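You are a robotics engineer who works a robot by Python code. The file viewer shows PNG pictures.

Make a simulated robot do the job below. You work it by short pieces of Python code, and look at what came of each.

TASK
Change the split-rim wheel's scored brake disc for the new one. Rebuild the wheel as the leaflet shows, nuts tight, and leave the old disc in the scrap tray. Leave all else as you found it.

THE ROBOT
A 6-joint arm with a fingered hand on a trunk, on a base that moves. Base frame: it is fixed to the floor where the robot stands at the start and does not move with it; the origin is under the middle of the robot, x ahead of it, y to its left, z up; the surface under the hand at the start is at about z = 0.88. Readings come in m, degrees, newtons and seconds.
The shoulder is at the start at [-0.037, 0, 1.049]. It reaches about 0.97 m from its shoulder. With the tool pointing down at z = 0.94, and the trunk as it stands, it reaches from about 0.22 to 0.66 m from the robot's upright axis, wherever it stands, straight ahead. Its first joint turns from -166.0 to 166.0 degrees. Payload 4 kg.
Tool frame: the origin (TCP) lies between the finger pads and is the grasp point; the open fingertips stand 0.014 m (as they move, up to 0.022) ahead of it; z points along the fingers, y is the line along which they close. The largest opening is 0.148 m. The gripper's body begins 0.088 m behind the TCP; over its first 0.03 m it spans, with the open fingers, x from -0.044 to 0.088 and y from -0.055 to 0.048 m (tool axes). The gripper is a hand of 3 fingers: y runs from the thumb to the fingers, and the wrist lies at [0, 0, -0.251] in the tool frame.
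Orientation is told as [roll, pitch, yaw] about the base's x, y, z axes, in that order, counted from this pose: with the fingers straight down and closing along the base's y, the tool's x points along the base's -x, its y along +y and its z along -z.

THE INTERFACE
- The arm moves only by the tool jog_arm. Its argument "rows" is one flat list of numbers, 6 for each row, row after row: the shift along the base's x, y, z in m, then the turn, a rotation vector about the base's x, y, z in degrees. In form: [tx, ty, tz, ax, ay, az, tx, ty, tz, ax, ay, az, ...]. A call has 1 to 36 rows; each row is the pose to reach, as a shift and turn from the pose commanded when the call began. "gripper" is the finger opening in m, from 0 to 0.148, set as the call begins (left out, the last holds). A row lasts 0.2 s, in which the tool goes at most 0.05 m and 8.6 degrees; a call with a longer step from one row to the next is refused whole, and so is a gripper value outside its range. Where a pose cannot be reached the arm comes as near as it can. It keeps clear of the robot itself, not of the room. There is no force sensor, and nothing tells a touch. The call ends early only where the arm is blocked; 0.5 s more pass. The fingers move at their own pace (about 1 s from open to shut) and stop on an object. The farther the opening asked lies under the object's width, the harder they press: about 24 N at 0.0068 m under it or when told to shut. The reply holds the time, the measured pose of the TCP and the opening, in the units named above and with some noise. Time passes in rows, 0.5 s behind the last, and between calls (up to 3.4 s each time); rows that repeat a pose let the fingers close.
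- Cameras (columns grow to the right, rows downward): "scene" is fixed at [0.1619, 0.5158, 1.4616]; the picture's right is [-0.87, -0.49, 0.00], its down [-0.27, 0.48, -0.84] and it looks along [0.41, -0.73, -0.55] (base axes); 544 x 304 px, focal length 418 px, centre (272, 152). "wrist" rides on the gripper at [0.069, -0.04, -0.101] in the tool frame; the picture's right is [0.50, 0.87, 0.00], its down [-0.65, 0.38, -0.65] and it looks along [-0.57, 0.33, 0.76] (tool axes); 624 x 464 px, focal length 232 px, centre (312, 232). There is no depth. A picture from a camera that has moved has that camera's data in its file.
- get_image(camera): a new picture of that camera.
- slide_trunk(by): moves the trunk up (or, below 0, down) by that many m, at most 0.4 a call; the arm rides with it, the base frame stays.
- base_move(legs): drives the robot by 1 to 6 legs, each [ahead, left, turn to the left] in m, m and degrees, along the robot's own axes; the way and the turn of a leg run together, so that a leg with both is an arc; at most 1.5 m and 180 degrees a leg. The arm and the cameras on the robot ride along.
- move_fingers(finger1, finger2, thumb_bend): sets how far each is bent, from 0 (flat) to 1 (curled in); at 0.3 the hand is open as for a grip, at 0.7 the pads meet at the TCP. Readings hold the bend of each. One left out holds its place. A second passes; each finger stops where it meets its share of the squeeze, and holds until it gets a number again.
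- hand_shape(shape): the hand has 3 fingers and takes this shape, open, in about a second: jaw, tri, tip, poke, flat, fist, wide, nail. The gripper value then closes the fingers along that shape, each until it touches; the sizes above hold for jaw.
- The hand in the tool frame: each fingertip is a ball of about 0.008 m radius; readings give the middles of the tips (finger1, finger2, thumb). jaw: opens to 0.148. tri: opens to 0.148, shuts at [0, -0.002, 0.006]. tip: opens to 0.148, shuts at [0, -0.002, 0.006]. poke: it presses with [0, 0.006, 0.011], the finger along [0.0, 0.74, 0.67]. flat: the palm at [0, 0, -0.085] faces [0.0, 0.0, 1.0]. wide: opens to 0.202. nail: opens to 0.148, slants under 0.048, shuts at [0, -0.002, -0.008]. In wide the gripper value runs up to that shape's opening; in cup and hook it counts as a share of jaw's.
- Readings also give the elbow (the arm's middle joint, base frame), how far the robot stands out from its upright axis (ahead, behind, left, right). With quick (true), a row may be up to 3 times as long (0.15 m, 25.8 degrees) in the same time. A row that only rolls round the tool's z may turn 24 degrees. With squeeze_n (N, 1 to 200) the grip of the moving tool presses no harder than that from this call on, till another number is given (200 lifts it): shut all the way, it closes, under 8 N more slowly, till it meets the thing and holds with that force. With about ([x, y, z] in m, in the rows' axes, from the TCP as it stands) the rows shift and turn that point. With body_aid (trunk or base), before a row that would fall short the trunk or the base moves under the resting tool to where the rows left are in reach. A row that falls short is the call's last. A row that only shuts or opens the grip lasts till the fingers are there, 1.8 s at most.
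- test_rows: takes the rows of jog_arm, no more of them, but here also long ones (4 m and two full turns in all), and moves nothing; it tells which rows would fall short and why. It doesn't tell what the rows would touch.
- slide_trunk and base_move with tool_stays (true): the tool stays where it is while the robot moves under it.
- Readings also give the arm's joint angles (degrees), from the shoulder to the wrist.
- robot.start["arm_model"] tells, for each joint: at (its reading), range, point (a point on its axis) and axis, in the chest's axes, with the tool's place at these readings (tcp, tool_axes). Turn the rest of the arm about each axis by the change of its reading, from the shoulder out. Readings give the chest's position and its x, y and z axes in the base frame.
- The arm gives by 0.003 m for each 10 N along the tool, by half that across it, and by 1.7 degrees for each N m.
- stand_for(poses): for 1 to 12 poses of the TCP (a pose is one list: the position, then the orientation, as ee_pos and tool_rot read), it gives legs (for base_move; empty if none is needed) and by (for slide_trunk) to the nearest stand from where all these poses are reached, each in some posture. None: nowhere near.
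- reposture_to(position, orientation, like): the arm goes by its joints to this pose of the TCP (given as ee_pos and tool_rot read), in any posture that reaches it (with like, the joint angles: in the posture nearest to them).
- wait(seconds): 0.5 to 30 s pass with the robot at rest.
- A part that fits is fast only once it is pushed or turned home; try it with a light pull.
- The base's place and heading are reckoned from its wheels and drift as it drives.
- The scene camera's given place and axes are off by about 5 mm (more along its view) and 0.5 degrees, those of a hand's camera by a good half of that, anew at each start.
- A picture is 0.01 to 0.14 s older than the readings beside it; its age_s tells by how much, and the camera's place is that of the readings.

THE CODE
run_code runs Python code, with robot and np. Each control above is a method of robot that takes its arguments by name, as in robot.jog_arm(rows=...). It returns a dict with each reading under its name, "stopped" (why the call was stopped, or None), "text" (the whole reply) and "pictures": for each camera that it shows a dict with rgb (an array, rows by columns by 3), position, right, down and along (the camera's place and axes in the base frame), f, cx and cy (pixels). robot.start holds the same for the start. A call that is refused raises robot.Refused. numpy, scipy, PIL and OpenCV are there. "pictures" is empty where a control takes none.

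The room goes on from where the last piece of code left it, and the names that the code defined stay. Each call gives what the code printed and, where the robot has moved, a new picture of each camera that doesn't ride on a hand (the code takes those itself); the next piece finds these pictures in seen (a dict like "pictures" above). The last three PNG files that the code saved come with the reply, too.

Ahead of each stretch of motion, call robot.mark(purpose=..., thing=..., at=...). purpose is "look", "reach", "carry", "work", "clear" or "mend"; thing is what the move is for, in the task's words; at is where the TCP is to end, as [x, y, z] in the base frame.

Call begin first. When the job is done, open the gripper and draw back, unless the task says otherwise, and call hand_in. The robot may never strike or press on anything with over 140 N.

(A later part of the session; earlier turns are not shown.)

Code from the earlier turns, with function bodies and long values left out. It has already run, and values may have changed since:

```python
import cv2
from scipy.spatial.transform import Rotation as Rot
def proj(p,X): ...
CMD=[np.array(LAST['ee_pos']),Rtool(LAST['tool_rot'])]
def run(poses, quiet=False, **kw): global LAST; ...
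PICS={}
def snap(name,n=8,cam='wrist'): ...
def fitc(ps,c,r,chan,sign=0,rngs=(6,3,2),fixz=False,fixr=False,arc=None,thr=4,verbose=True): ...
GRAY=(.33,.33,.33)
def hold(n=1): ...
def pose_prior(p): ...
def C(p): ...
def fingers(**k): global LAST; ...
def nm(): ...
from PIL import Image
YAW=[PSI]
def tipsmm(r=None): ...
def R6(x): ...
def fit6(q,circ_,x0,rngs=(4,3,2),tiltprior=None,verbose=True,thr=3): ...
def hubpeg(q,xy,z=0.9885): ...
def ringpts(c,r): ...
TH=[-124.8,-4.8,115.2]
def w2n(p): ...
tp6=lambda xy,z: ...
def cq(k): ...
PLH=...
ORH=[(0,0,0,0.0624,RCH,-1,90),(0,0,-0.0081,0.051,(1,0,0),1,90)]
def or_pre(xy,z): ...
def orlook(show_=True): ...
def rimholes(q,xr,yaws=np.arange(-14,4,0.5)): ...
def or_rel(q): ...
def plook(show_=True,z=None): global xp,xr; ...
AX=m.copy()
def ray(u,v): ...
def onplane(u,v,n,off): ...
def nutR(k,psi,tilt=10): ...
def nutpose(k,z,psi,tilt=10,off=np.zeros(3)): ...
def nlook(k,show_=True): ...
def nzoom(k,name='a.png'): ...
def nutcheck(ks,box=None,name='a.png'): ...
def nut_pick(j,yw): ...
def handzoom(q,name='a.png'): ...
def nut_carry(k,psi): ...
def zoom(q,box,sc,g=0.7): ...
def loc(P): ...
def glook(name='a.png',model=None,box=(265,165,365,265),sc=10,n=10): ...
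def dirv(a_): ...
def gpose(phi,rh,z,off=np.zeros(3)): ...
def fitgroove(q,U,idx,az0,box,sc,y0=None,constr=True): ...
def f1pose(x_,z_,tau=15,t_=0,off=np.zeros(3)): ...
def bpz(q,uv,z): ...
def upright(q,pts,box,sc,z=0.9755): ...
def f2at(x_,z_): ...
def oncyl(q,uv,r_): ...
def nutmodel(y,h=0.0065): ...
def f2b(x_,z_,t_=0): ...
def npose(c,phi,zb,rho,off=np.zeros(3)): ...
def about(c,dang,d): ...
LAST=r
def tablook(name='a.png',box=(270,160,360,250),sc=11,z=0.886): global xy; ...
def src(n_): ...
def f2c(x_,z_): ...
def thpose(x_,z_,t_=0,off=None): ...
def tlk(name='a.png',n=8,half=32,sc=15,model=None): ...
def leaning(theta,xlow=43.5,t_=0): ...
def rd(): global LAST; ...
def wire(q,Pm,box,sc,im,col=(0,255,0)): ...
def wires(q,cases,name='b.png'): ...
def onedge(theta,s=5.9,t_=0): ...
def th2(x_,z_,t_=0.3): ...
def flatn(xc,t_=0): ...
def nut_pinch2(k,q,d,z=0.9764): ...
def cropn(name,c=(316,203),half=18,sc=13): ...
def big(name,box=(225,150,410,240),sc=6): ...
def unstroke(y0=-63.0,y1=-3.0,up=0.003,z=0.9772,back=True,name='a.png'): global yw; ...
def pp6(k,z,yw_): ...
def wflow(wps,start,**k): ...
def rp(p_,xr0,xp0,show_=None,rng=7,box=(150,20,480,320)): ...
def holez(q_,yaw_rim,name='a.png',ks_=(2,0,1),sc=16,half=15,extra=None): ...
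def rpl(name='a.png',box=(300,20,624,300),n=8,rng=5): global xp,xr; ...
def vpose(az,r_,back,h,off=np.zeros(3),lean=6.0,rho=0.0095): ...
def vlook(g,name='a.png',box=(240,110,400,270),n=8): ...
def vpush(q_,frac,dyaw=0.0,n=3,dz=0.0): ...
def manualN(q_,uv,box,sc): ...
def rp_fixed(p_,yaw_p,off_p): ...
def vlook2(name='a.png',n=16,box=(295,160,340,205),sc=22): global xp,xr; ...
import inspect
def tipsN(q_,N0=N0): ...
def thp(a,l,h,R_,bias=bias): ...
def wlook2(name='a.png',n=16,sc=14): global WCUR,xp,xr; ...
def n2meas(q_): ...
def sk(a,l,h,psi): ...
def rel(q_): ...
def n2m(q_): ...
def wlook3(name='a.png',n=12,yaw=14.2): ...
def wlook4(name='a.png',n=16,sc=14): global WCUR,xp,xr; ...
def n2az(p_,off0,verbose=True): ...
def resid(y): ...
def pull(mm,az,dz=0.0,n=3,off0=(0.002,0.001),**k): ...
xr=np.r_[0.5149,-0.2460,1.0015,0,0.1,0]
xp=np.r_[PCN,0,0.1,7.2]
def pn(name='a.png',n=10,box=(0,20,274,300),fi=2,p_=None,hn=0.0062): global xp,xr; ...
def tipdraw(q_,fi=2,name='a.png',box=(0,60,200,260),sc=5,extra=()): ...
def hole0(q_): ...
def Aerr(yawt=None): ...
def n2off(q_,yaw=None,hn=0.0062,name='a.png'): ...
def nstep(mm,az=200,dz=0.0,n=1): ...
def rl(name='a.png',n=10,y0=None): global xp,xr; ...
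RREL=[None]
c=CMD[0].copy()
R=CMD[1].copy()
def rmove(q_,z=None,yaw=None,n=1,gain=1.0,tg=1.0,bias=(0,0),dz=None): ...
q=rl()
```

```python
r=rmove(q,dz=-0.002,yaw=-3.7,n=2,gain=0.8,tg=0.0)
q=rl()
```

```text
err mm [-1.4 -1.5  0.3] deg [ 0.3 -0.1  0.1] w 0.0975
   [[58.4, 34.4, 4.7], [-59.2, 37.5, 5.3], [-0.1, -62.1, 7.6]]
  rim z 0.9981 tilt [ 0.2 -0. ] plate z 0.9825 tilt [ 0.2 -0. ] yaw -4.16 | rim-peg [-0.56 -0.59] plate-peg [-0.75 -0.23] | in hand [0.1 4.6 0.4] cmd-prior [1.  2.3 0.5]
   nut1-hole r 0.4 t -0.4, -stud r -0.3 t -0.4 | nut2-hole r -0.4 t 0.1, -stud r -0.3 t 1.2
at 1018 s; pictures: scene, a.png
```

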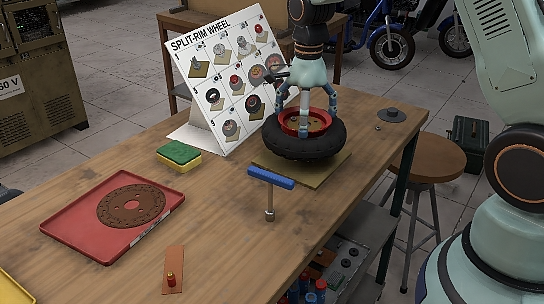

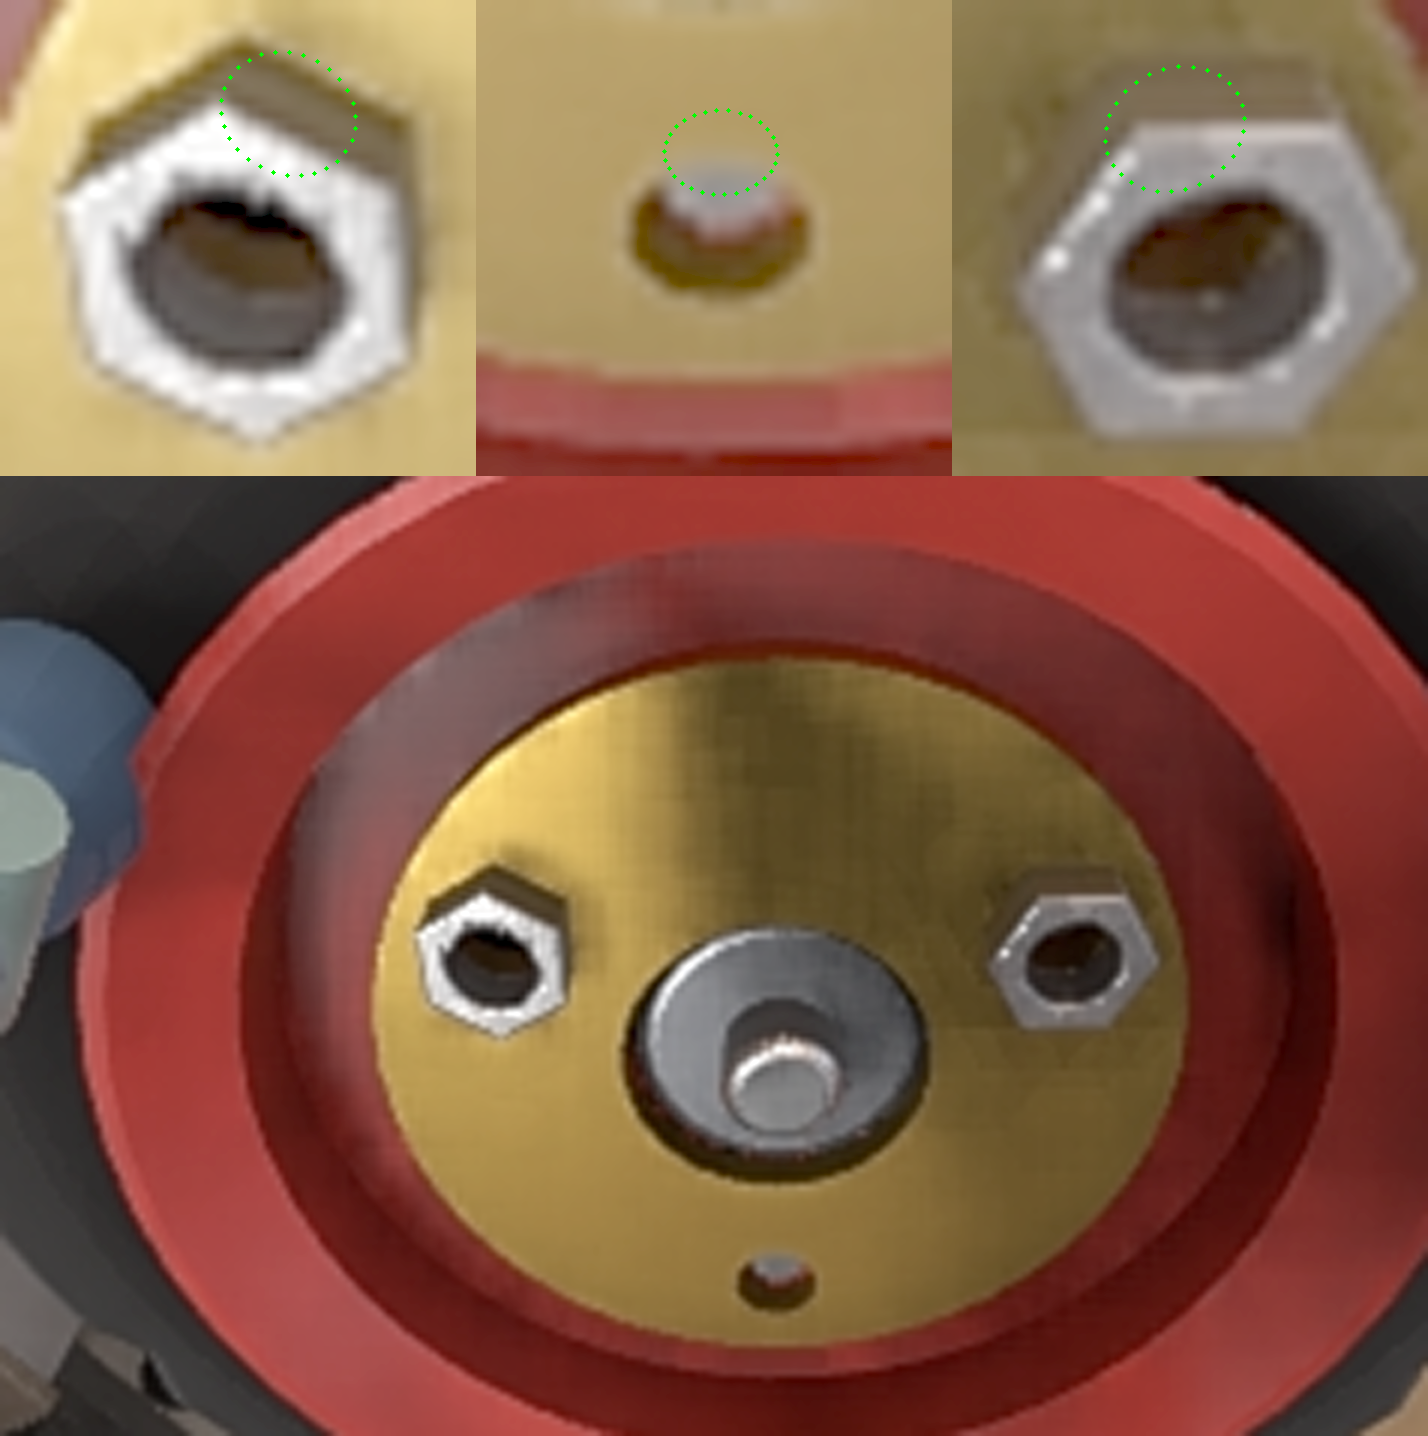

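```python
r=rmove(q,dz=-0.0025,yaw=-4.2,n=2,gain=0.9,tg=0.0)
q=rl()
```

```text
err mm [-1.2 -1.2  2.2] deg [ 0.1 -0.1  0. ] w 0.0971
   [[58.4, 34.4, 4.7], [-59.2, 37.5, 5.3], [-0.1, -62.1, 7.6]]
  rim z 0.9982 tilt [-0.  -0.1] plate z 0.9825 tilt [-0.  -0.1] yaw -4.10 | rim-peg [-0.27  0.16] plate-peg [-0.45  0.41] | in hand [-0.4  4.6  0.3] cmd-prior [ 0.7  2.1 -2. ]
   nut1-hole r 0.4 t -0.5, -stud r -0.1 t 0.3 | nut2-hole r -0.3 t -0.0, -stud r 0.3 t 0.6
at 1018 s; pictures: scene, a.png
```

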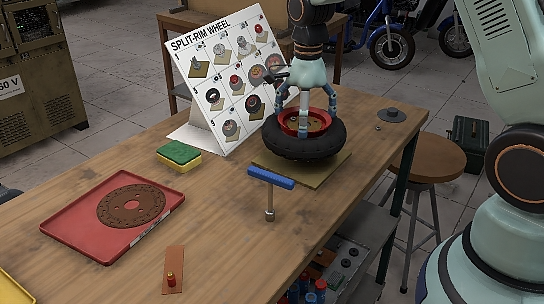

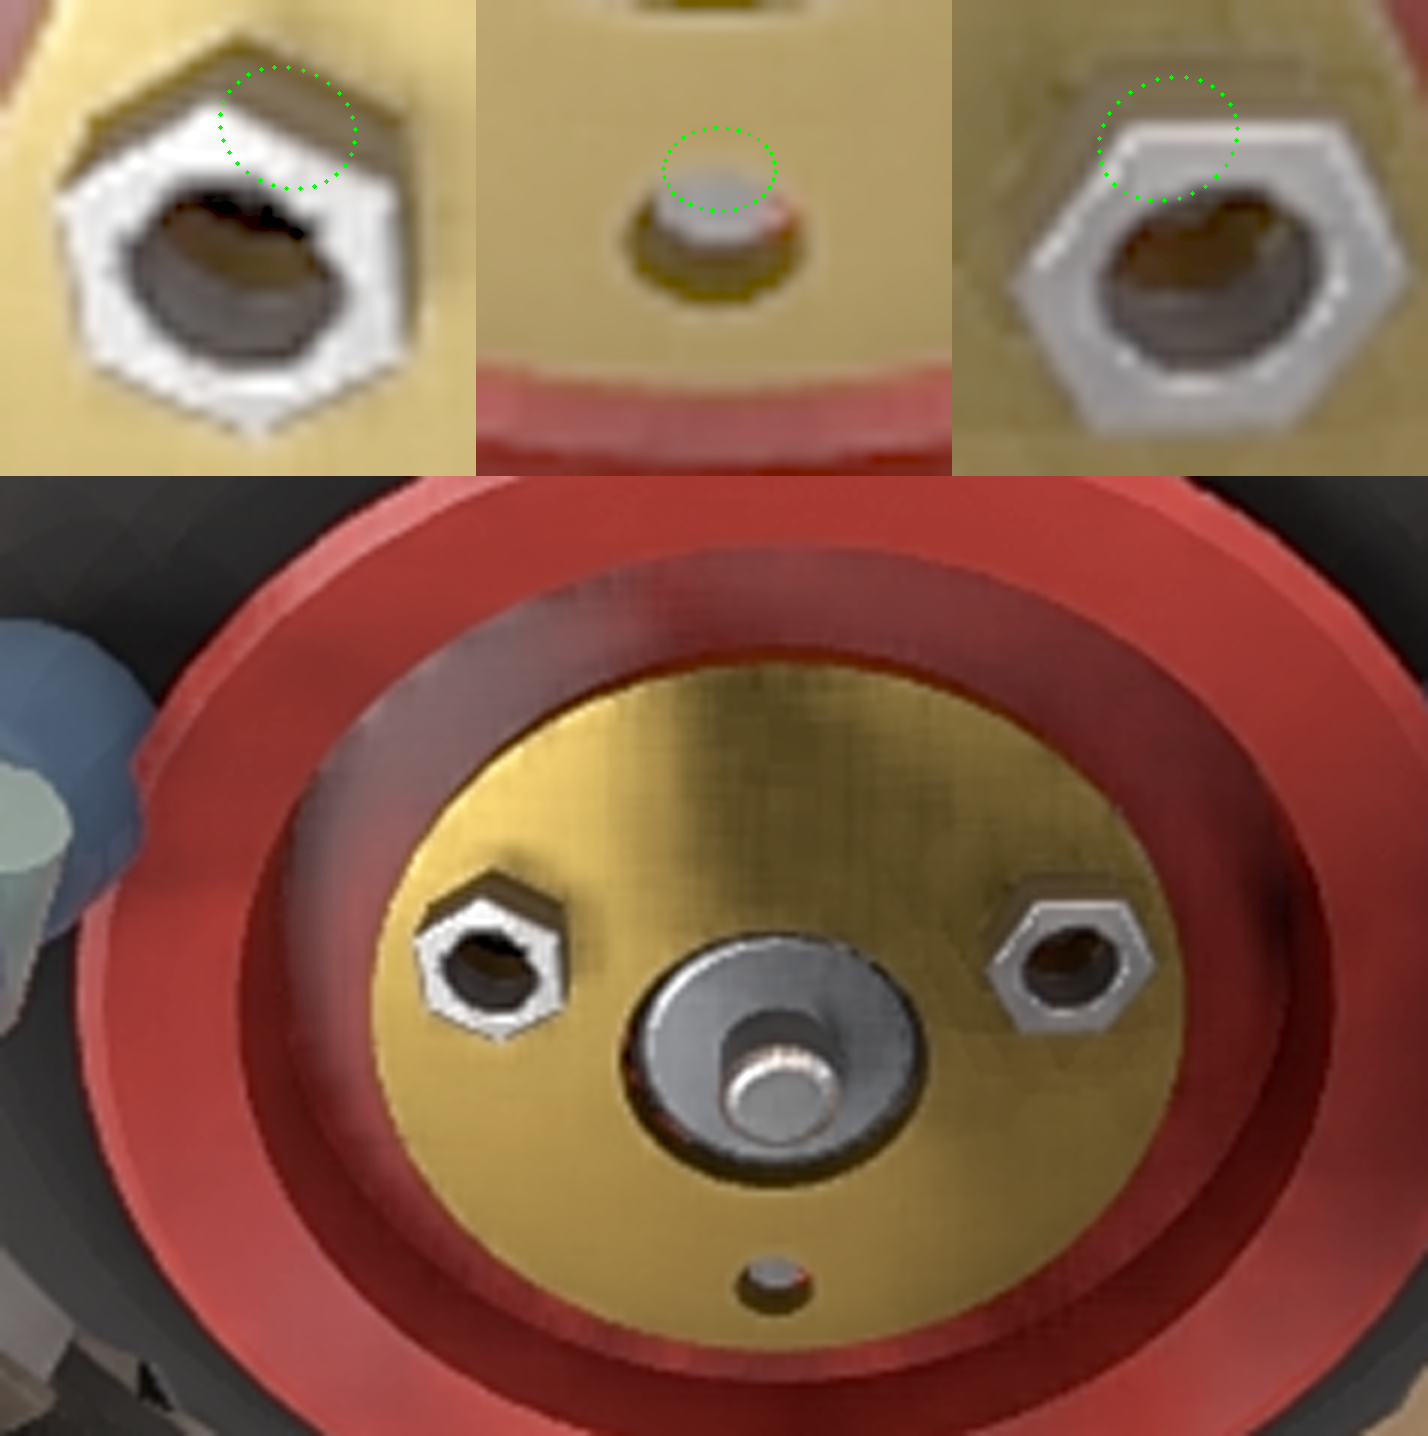

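```python
names=[k for k in PICS if k.startswith('w')]
def relmotion(pa,pb,zs=((0.879,'table'),(0.98,'tyre'))):
    qa,qb=C(pa),C(pb); ga=cv2.cvtColor(pa['rgb'],cv2.COLOR_RGB2GRAY); gb=cv2.cvtColor(pb['rgb'],cv2.COLOR_RGB2GRAY)
    uv=cv2.goodFeaturesToTrack(ga,600,0.003,5).reshape(-1,2); P_=np.array([bpz(qa,u+0.5,0.879) for u in uv]); rr=np.linalg.norm(P_[:,:2]-AX,axis=1)
    nb,st,er=cv2.calcOpticalFlowPyrLK(ga,gb,uv.astype(np.float32),None,winSize=(15,15),maxLevel=2); return uv,nb,P_,rr,st.ravel()
for k_ in names[-4:]:
    p_=PICS[k_]; q_=C(p_); q_['tcp'],q_['R']=pose_prior(p_)
    x_=fit6(q_,ORH,np.r_[q_['tcp']+q_['R']@RREL[0],0,0,0],rngs=(6,3,2),tiltprior=3,verbose=False)
    y_,res=fitc([q_],np.r_[x_[:2],0.96],0.114,(1,0,-0.3),1,fixz=False,fixr=True,rngs=(10,5,3),verbose=False)
    print(k_,'rim',np.round(x_[:3],4),'tyre',np.round(y_,4),'rim-tyre',np.round((x_[:3]-y_[:3])*1000,2),'cmd z %.4f'%p_['cmd'][0][2])
s=snap('sc_w',16,'scene'); Image.fromarray(cv2.resize(s['rgb'][85:160,260:355],None,fx=12,fy=12,interpolation=cv2.INTER_CUBIC)).save('a.png')
```

```text
w559 rim [ 0.5152 -0.2474  1.004 ] tyre [ 0.5055 -0.2601  0.9522  0.114 ] rim-tyre [ 9.7  12.72 51.74] cmd z 1.0057
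w560 rim [ 0.5161 -0.2472  1.0011] tyre [ 0.5069 -0.2592  0.9534  0.114 ] rim-tyre [ 9.14 12.08 47.63] cmd z 1.0011
w561 rim [ 0.5138 -0.2482  0.9981] tyre [ 0.5044 -0.2621  0.9532  0.114 ] rim-tyre [ 9.41 13.96 44.84] cmd z 0.9991
w562 rim [ 0.5143 -0.2479  0.9981] tyre [ 0.5059 -0.2606  0.9545  0.114 ] rim-tyre [ 8.44 12.68 43.61] cmd z 0.9966
at 1018 s; pictures: a.png
```

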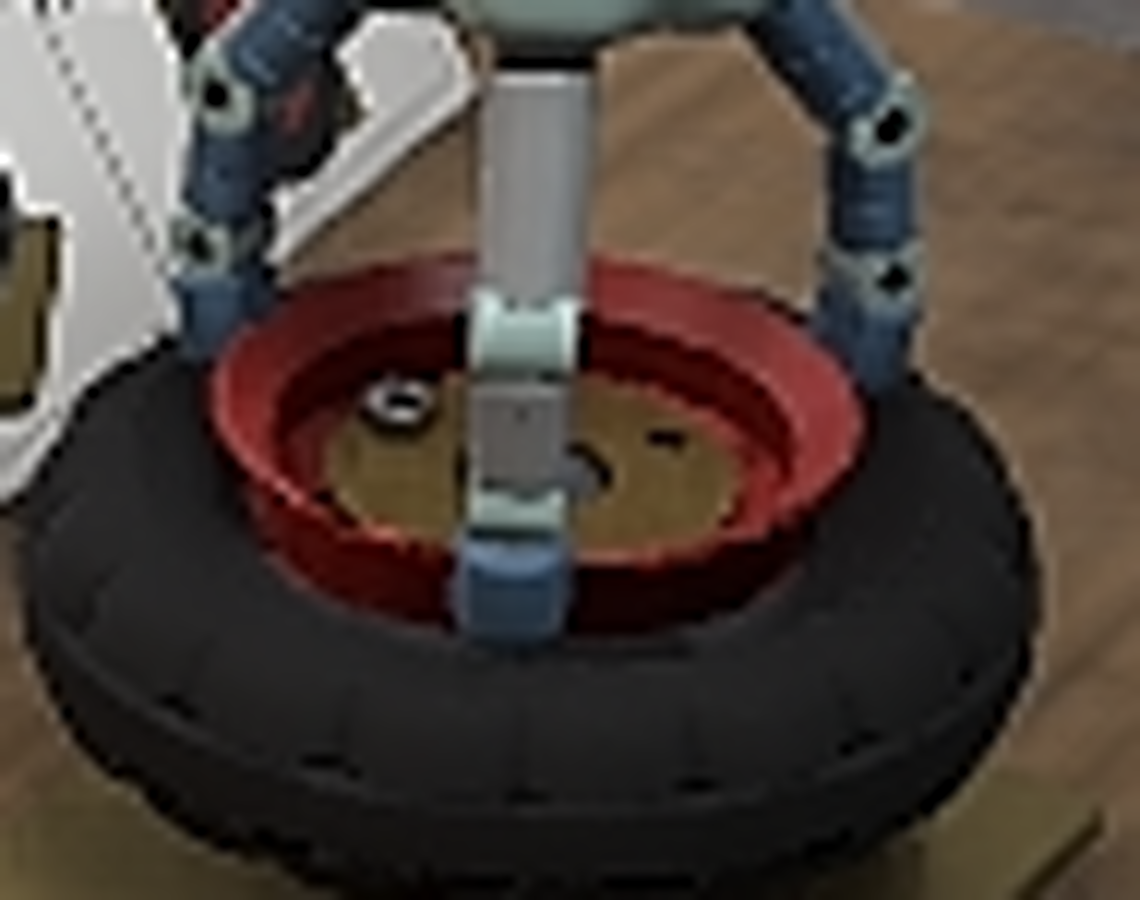

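```python
def rz(q_):
    y_,res=fitc([q_],np.r_[q_['xr'][:2]-[0.009,0.0125],0.9535],0.114,(1,0,-0.3),1,fixz=False,fixr=True,rngs=(6,4,3),verbose=False); z_=1.0042+(q_['xr'][2]-y_[2])-0.05174
    print('   rim height against the tyre %.4f'%z_,'cmd z %.4f'%CMD[0][2]); return z_
c=CMD[0].copy(); R=CMD[1].copy()
r=run([(c+[0.0002,-0.0002,-0.001],R),(c+[0.0003,-0.0003,-0.002],R)],quiet=True); print(tipsmm(),LAST['bend'])
q=rl(); rz(q)
```

```text
err mm [-1.1 -1.2  3.9] deg [-0.1 -0.3  0.2] w 0.0969
[[56.9, 34.9, 5.5], [-59.6, 37.4, 4.8], [-0.1, -62.1, 7.6]] [0.38, 0.36, 0.39]
  rim z 0.9976 tilt [-0.2 -0.1] plate z 0.9820 tilt [-0.3 -0.1] yaw -4.37 | rim-peg [-0.19 -0.65] plate-peg [-0.32 -0.46] | in hand [-0.8  4.4  0.3] cmd-prior [ 1.1  1.6 -3.4]
   nut1-hole r 0.4 t -0.4, -stud r 0.1 t -0.6 | nut2-hole r -0.3 t 0.1, -stud r -0.6 t 0.8
   rim height against the tyre 0.9956 cmd z 0.9946
at 1019 s; pictures: scene, a.png
```

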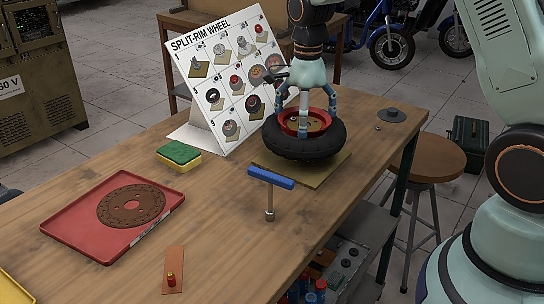

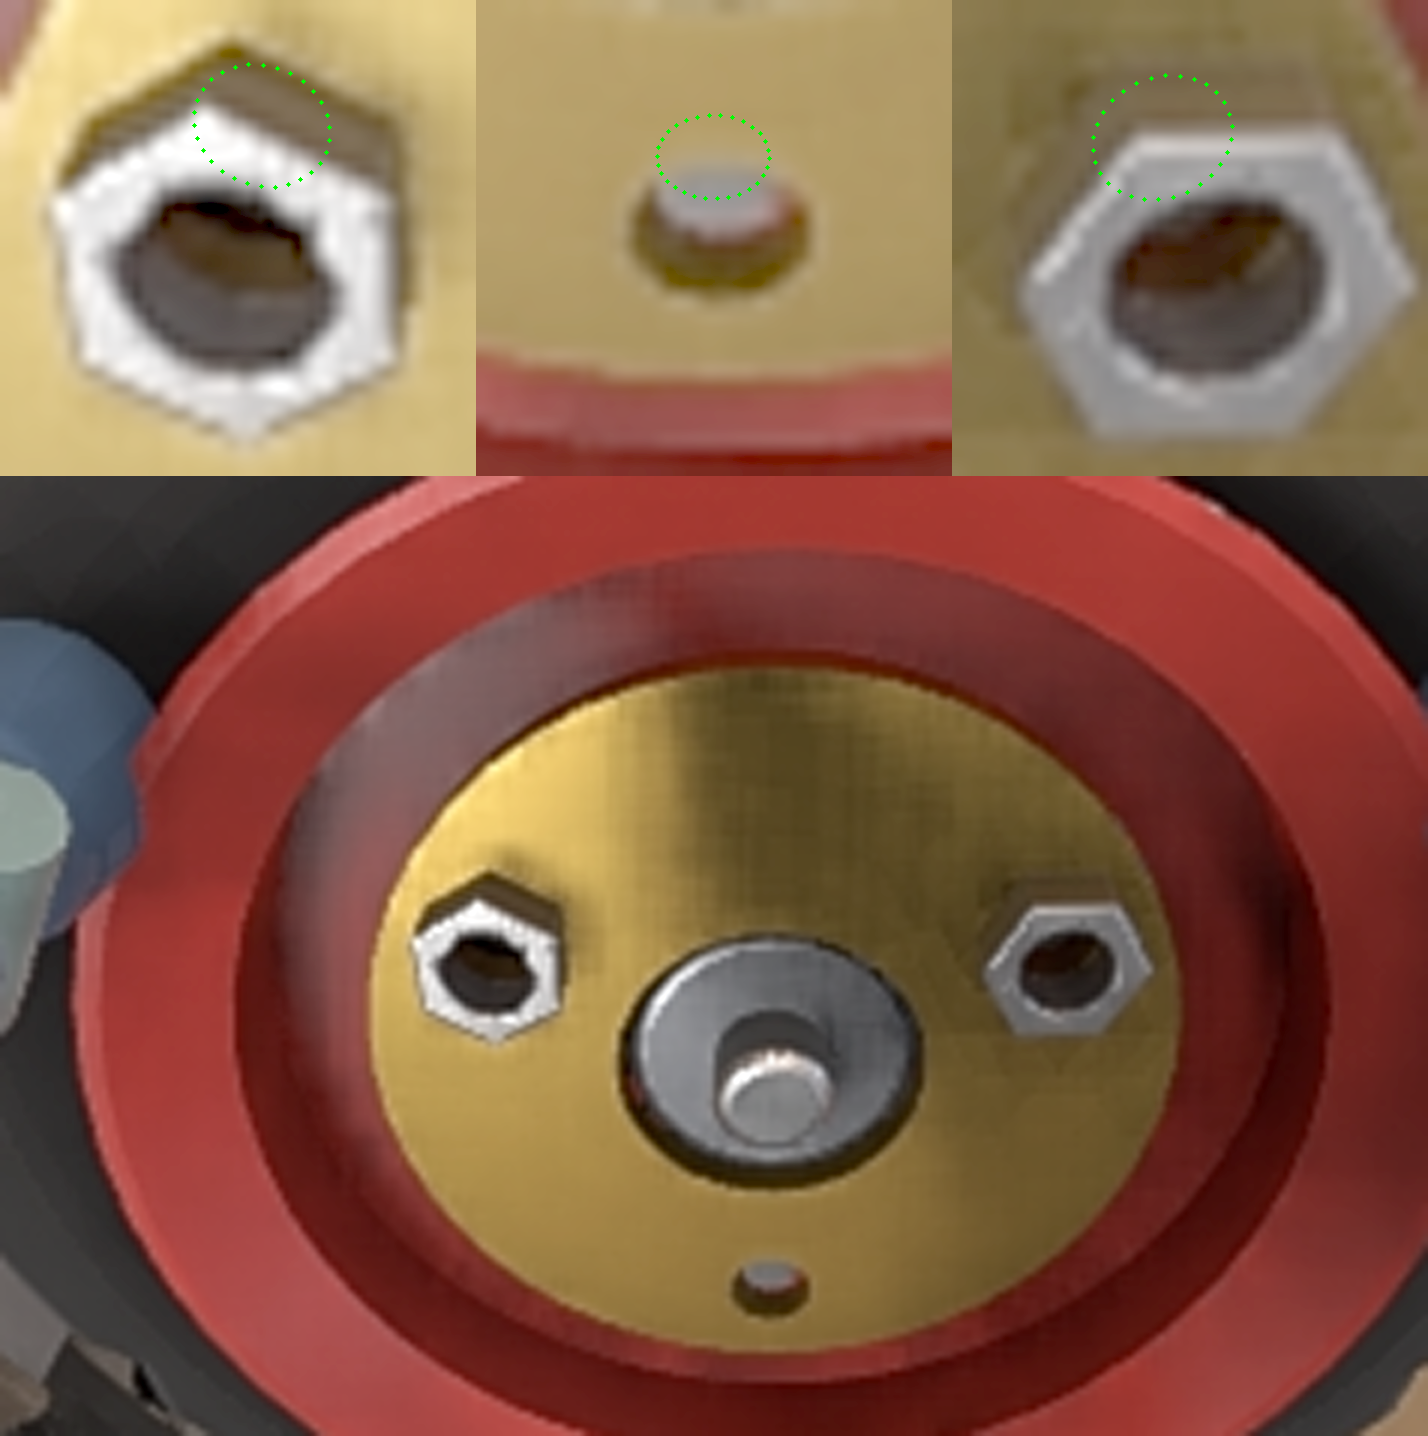

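```python
c=CMD[0].copy(); R=CMD[1].copy()
r=run([(c+[0.0002,0.0003,0.0015],R),(c+[0.0002,0.0003,0.0025],R)],quiet=True,squeeze_n=4); print(tipsmm(),LAST['bend'])
q=rl(); rz(q)
```

```text
err mm [-0.1 -0.5 -0.2] deg [-0.  -0.1  0.1] w 0.0972
[[57.2, 34.7, 4.7], [-59.6, 36.9, 4.1], [-0.1, -62.1, 7.6]] [0.38, 0.36, 0.38]
  rim z 0.9963 tilt [-0.2 -0.2] plate z 0.9807 tilt [-0.3 -0.2] yaw -4.33 | rim-peg [-0.89 -1.28] plate-peg [-1.02 -1.09] | in hand [-1.1  4.4  0.6] cmd-prior [0.  1.  0.1]
   nut1-hole r 0.5 t -0.4, -stud r -0.5 t -1.3 | nut2-hole r -0.4 t 0.0, -stud r -0.9 t 1.6
   rim height against the tyre 0.9957 cmd z 0.9971
at 1020 s; pictures: scene, a.png
```

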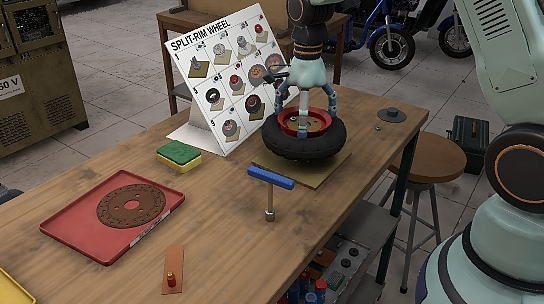

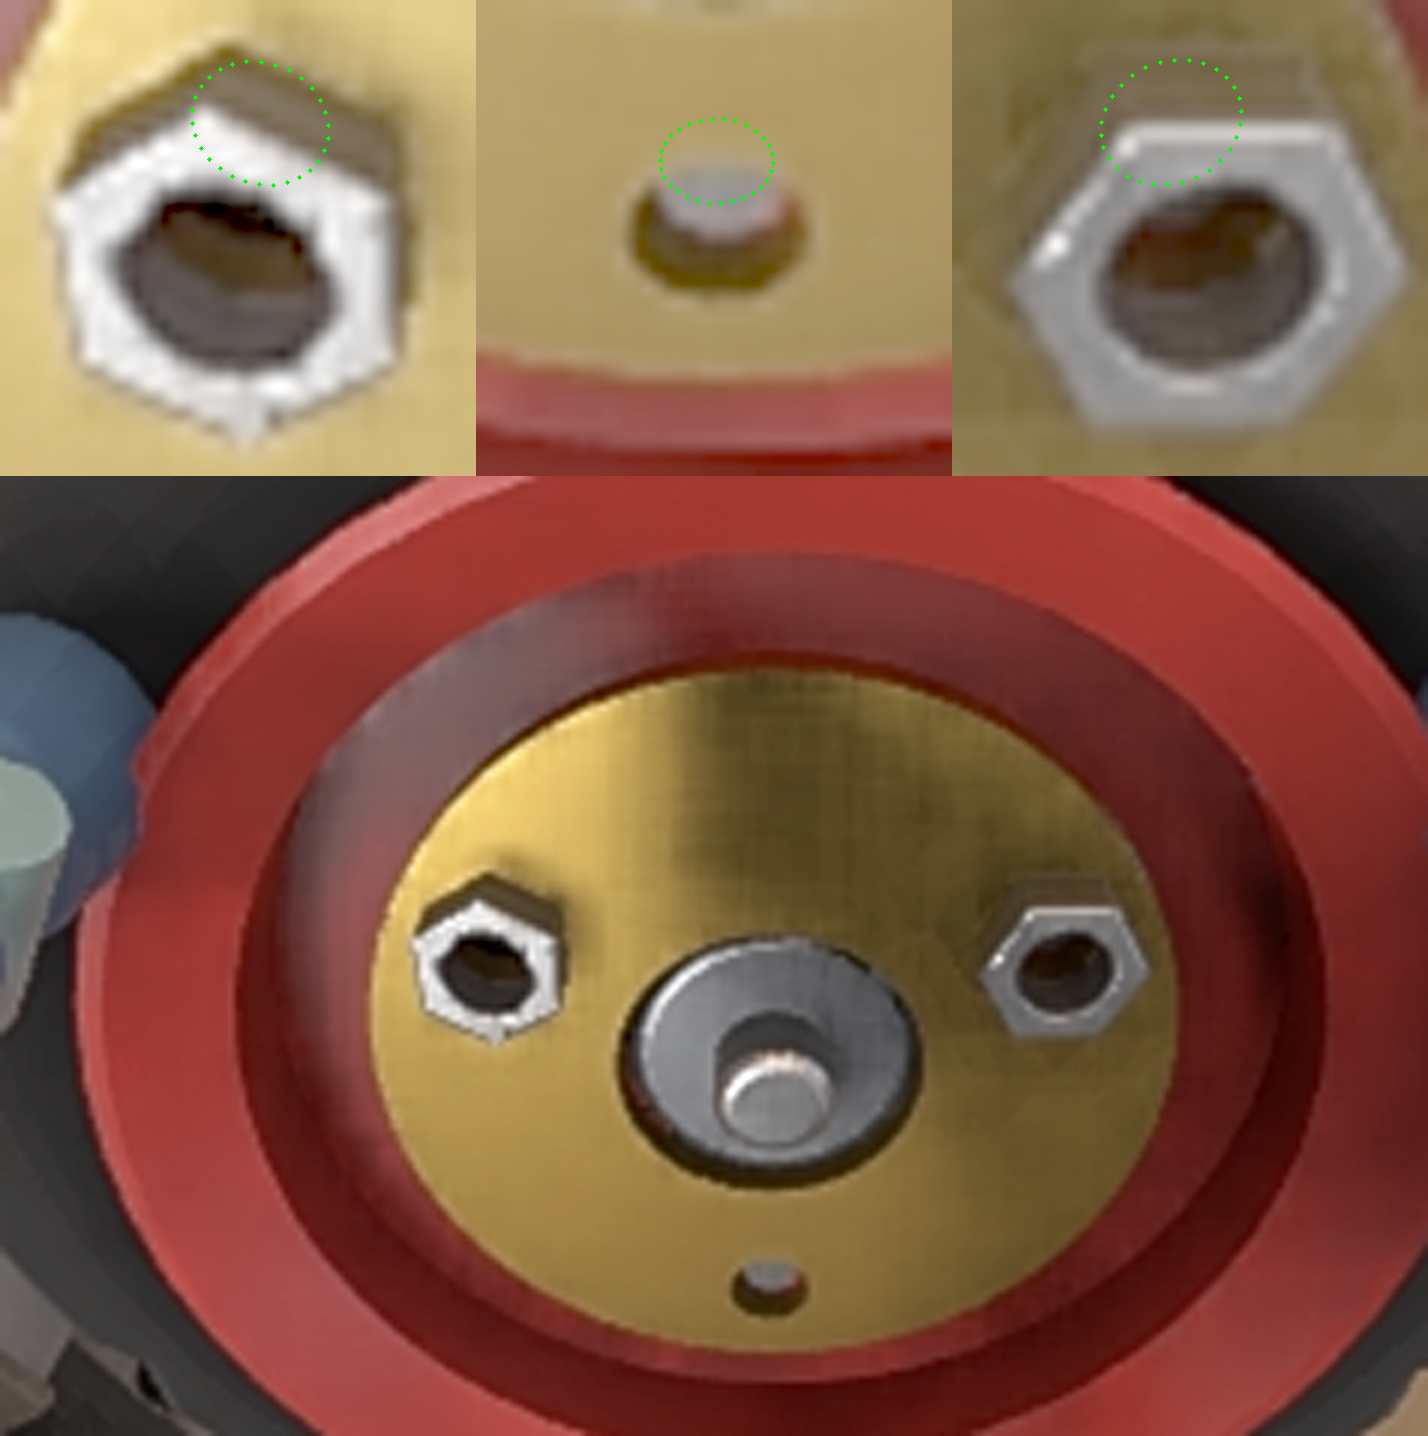

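```python
r=run(hold(2),quiet=True,squeeze_n=1); print(tipsmm(),LAST['bend'])
p=snap(nm(),8); q_=C(p); q_['tcp'],q_['R']=pose_prior(p)
Image.fromarray(zoom(q_,(193,90,431,270),6,g=0.8)).save('a.png')
```

```text
err mm [ 0.  -0.4 -0.3] deg [ 0.1 -0.   0.2] w 0.0979
[[57.2, 34.7, 4.7], [-61.2, 37.1, 5.0], [-0.1, -62.1, 7.6]] [0.38, 0.36, 0.38]
at 1020 s; pictures: scene, a.png
```

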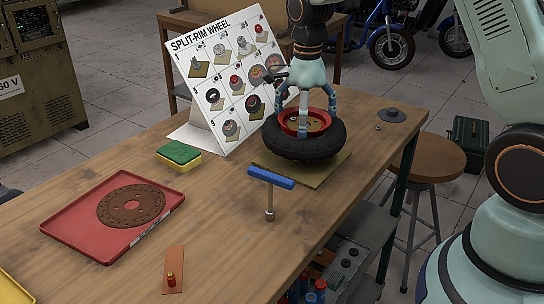

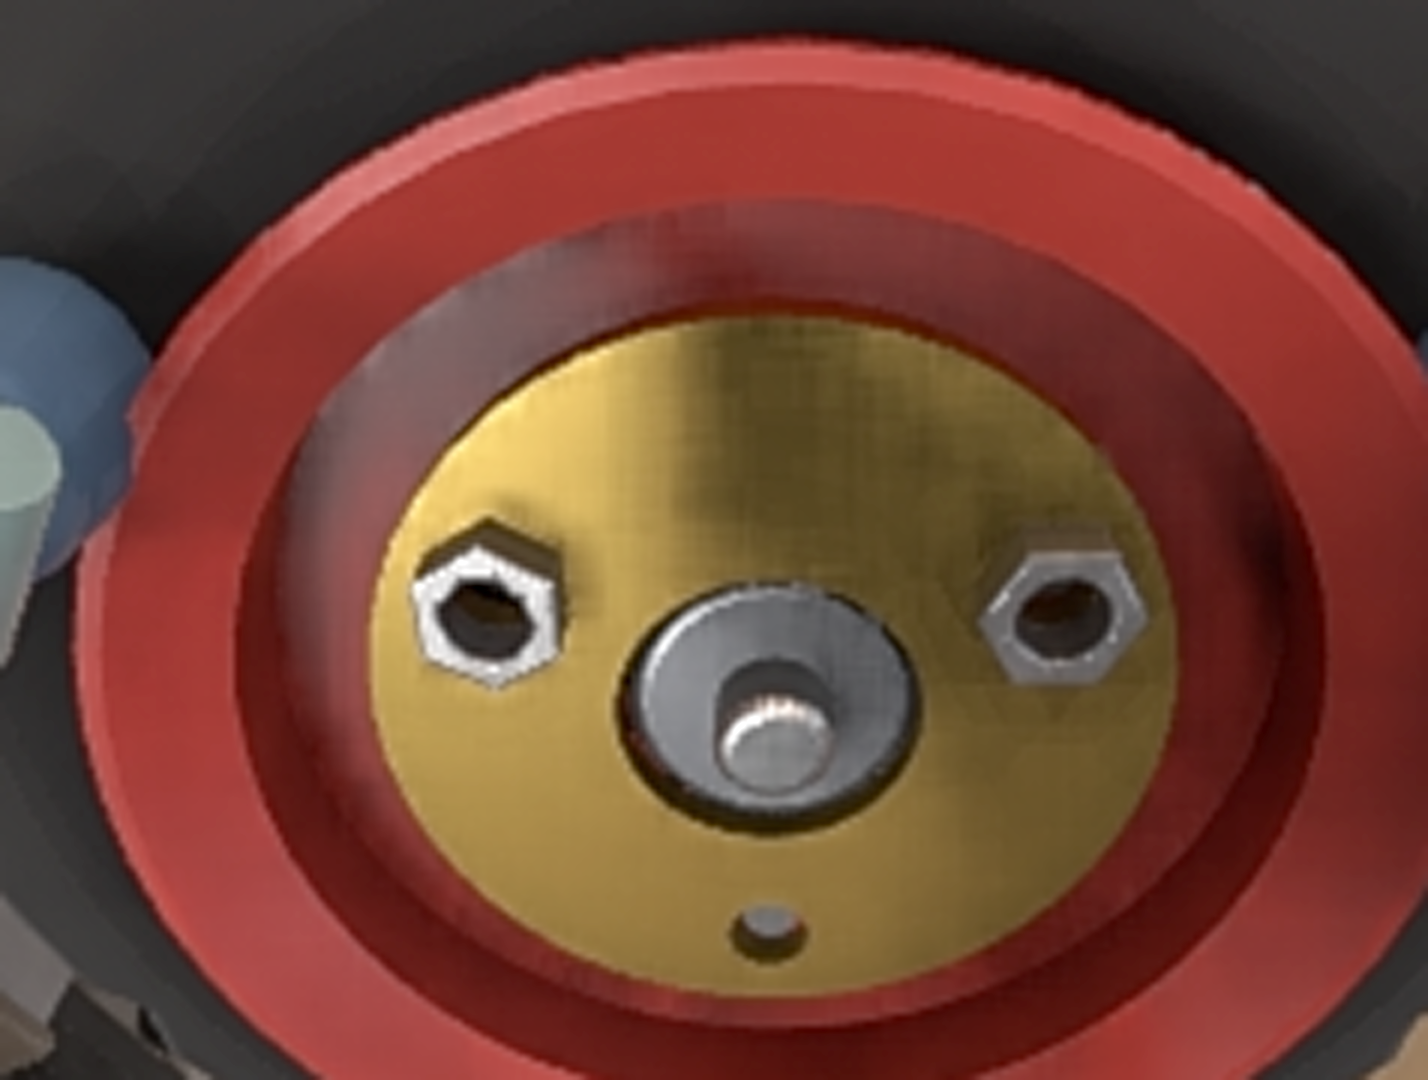

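```python
r=fingers(finger1=0.370,finger2=0.346,thumb_bend=0.396)
p=snap(nm(),8); q_=C(p); q_['tcp'],q_['R']=pose_prior(p)
Image.fromarray(zoom(q_,(193,90,431,270),6,g=0.8)).save('a.png')
```

```text
fingers None [0.38, 0.35, 0.38] [[57.6, 35.2, 4.7], [-62.1, 38.3, 5.2], [0.9, -62.7, 7.4]] [0.5145, -0.2423, 0.9982]
at 1021 s; pictures: scene, a.png
```

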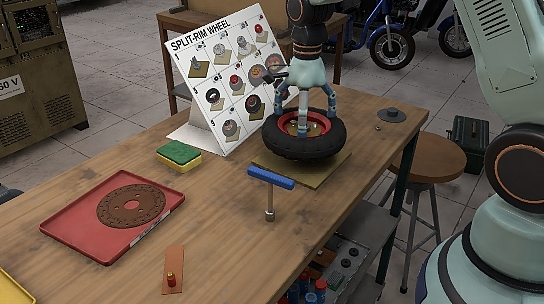

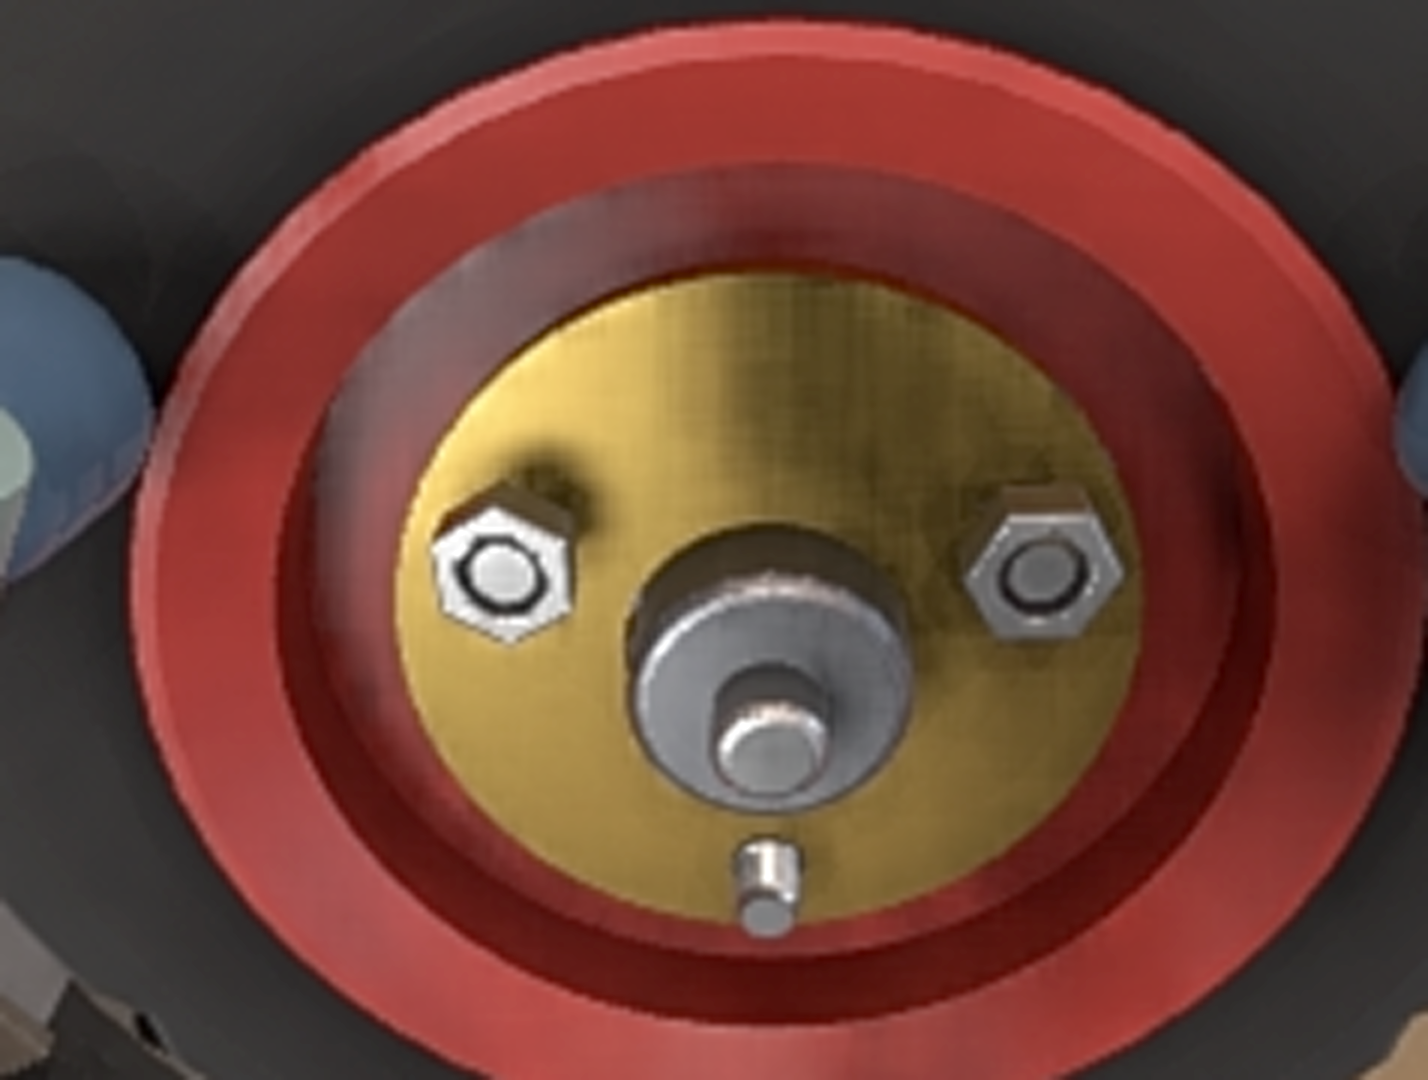

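```python
x_=fit6(q_,ORH,np.r_[0.5143,-0.2478,0.9834,0,0,0],rngs=(6,3,2),tiltprior=3); y_=fit6(q_,PLH[:1],np.r_[0.5143,-0.2478,0.9674,0,0,0],rngs=(6,3,2),tiltprior=3)
print('peg free z',fitc([q_],np.r_[x_[:2],0.9885],0.0043,GRAY,0,fixz=True,fixr=True,rngs=(2.5,1.5,1.5),verbose=False)[0])
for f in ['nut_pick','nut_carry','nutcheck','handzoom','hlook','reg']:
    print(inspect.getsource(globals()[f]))
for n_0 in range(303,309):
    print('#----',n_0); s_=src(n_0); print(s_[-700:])
ims=[cv2.resize((255*(PICS[k]['rgb'][195:255,282:342]/255.)**0.6).astype(np.uint8),None,fx=8,fy=8,interpolation=cv2.INTER_CUBIC) for k in ('w331','w332','w333','w341','w342','w343')]
Image.fromarray(np.vstack([np.hstack(ims[:3]),np.hstack(ims[3:])])).save('a.png')
```

```text
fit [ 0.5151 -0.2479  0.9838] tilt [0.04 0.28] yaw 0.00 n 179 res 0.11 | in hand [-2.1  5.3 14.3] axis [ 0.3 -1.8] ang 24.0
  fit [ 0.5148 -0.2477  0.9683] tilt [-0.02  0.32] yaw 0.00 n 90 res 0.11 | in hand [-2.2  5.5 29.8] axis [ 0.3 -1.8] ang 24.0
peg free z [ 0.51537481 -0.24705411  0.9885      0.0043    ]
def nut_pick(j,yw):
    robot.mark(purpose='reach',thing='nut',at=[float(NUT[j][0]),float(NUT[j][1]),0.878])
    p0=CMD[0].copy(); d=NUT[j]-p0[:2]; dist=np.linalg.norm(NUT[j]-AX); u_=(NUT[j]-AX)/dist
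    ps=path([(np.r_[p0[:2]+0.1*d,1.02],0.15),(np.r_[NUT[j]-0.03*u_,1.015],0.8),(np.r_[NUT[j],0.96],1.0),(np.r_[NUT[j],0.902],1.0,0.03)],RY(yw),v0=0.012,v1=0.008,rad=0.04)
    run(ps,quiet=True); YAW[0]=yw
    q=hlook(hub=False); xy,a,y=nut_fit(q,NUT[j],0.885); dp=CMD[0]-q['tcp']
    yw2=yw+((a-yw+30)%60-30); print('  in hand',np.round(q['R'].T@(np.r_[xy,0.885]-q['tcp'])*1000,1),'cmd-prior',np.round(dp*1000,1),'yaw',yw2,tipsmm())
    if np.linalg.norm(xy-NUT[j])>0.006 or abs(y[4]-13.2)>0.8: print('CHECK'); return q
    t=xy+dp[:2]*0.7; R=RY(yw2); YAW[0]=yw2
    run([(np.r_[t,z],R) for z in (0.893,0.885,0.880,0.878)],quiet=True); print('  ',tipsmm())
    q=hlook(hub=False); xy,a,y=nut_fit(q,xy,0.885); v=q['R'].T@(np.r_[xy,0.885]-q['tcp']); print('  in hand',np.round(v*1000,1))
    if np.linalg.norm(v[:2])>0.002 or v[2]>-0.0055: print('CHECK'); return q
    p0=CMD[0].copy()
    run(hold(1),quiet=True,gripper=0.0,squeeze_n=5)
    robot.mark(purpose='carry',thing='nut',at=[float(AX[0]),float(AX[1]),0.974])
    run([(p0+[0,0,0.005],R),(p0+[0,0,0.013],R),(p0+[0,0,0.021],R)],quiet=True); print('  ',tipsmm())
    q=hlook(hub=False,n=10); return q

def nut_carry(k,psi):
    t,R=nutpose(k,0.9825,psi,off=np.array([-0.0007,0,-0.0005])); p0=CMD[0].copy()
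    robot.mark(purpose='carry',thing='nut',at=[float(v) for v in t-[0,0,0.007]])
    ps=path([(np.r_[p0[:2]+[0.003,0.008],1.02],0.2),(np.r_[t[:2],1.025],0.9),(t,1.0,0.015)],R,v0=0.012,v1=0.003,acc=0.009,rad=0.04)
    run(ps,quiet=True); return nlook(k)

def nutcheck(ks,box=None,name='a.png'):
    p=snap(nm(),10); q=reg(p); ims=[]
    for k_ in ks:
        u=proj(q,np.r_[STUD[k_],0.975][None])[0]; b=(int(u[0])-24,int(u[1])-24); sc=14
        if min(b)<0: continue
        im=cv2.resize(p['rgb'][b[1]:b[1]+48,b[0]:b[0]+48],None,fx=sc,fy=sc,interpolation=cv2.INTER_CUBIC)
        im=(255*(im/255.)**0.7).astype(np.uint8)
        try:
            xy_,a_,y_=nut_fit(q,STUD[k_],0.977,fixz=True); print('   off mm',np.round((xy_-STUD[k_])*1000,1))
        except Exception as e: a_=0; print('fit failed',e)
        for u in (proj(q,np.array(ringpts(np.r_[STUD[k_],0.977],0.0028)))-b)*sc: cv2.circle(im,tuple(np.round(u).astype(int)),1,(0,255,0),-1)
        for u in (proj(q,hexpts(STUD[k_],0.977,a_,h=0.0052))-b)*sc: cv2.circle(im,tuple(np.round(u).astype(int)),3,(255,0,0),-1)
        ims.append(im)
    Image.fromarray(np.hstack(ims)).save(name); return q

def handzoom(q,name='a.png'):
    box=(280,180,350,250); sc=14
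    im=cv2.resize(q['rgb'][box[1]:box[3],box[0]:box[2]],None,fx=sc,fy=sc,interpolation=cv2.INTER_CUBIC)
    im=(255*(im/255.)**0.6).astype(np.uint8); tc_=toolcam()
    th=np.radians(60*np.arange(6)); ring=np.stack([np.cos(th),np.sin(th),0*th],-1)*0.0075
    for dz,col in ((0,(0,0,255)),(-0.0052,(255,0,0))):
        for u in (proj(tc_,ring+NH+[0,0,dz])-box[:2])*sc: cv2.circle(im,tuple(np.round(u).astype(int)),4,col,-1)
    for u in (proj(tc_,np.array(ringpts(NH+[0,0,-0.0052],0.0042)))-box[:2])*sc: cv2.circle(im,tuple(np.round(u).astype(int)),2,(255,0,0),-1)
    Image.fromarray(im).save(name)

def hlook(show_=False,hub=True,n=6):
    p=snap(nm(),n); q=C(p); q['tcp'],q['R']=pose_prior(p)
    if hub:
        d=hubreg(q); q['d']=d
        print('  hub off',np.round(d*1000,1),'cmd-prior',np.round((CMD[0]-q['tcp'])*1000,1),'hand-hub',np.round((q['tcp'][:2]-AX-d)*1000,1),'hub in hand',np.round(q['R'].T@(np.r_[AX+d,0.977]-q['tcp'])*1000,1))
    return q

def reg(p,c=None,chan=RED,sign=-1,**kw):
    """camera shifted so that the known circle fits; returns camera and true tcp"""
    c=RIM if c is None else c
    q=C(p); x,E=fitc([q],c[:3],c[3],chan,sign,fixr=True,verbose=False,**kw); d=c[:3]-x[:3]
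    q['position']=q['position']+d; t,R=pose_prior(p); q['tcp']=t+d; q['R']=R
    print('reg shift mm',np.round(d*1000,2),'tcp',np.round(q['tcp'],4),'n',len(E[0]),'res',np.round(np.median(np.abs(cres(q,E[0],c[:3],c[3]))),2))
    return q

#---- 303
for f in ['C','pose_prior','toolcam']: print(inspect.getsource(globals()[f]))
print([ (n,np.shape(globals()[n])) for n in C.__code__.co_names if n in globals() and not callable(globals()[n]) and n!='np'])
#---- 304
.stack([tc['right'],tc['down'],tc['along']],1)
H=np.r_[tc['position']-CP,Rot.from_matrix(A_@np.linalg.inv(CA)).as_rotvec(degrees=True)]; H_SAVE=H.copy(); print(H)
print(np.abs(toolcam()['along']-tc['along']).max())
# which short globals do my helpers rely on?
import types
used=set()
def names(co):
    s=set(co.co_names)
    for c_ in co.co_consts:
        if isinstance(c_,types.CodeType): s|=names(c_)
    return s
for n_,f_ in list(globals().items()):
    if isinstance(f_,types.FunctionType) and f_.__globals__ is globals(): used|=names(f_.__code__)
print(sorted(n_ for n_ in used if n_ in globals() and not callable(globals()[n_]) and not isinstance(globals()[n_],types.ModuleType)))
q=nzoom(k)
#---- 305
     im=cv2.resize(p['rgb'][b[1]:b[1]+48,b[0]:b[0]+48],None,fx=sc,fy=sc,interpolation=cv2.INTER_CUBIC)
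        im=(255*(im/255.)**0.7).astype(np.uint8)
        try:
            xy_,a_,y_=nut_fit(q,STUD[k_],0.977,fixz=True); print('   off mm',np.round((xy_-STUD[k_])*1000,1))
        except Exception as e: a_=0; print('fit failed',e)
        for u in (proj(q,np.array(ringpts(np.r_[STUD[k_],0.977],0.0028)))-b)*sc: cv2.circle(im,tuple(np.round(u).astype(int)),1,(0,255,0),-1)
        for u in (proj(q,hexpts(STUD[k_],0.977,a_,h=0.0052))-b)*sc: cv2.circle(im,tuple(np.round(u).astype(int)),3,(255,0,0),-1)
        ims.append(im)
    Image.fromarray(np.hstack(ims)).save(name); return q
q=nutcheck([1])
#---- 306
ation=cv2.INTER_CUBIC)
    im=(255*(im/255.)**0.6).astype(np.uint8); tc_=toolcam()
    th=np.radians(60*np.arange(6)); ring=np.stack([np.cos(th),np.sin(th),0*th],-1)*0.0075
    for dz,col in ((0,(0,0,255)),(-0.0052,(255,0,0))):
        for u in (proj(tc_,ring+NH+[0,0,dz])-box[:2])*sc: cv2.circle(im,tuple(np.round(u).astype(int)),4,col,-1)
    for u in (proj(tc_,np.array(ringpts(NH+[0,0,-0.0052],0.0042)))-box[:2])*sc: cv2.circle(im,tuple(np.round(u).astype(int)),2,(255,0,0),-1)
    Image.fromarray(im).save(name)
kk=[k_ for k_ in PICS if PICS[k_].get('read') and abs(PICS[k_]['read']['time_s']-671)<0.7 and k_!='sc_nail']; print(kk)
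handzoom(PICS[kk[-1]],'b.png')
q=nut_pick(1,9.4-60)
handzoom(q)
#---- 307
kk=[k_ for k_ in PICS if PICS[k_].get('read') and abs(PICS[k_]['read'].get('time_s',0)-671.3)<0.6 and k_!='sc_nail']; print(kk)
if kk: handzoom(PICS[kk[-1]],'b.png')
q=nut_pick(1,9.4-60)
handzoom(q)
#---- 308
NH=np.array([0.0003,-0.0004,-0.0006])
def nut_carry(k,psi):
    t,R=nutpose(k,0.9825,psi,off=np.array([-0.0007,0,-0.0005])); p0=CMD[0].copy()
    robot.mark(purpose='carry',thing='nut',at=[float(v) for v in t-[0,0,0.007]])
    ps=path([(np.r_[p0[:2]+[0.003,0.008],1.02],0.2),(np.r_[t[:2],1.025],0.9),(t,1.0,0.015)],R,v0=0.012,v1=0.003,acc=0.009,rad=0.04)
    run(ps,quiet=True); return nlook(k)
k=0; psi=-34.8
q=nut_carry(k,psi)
at 1021 s; pictures: a.png
```

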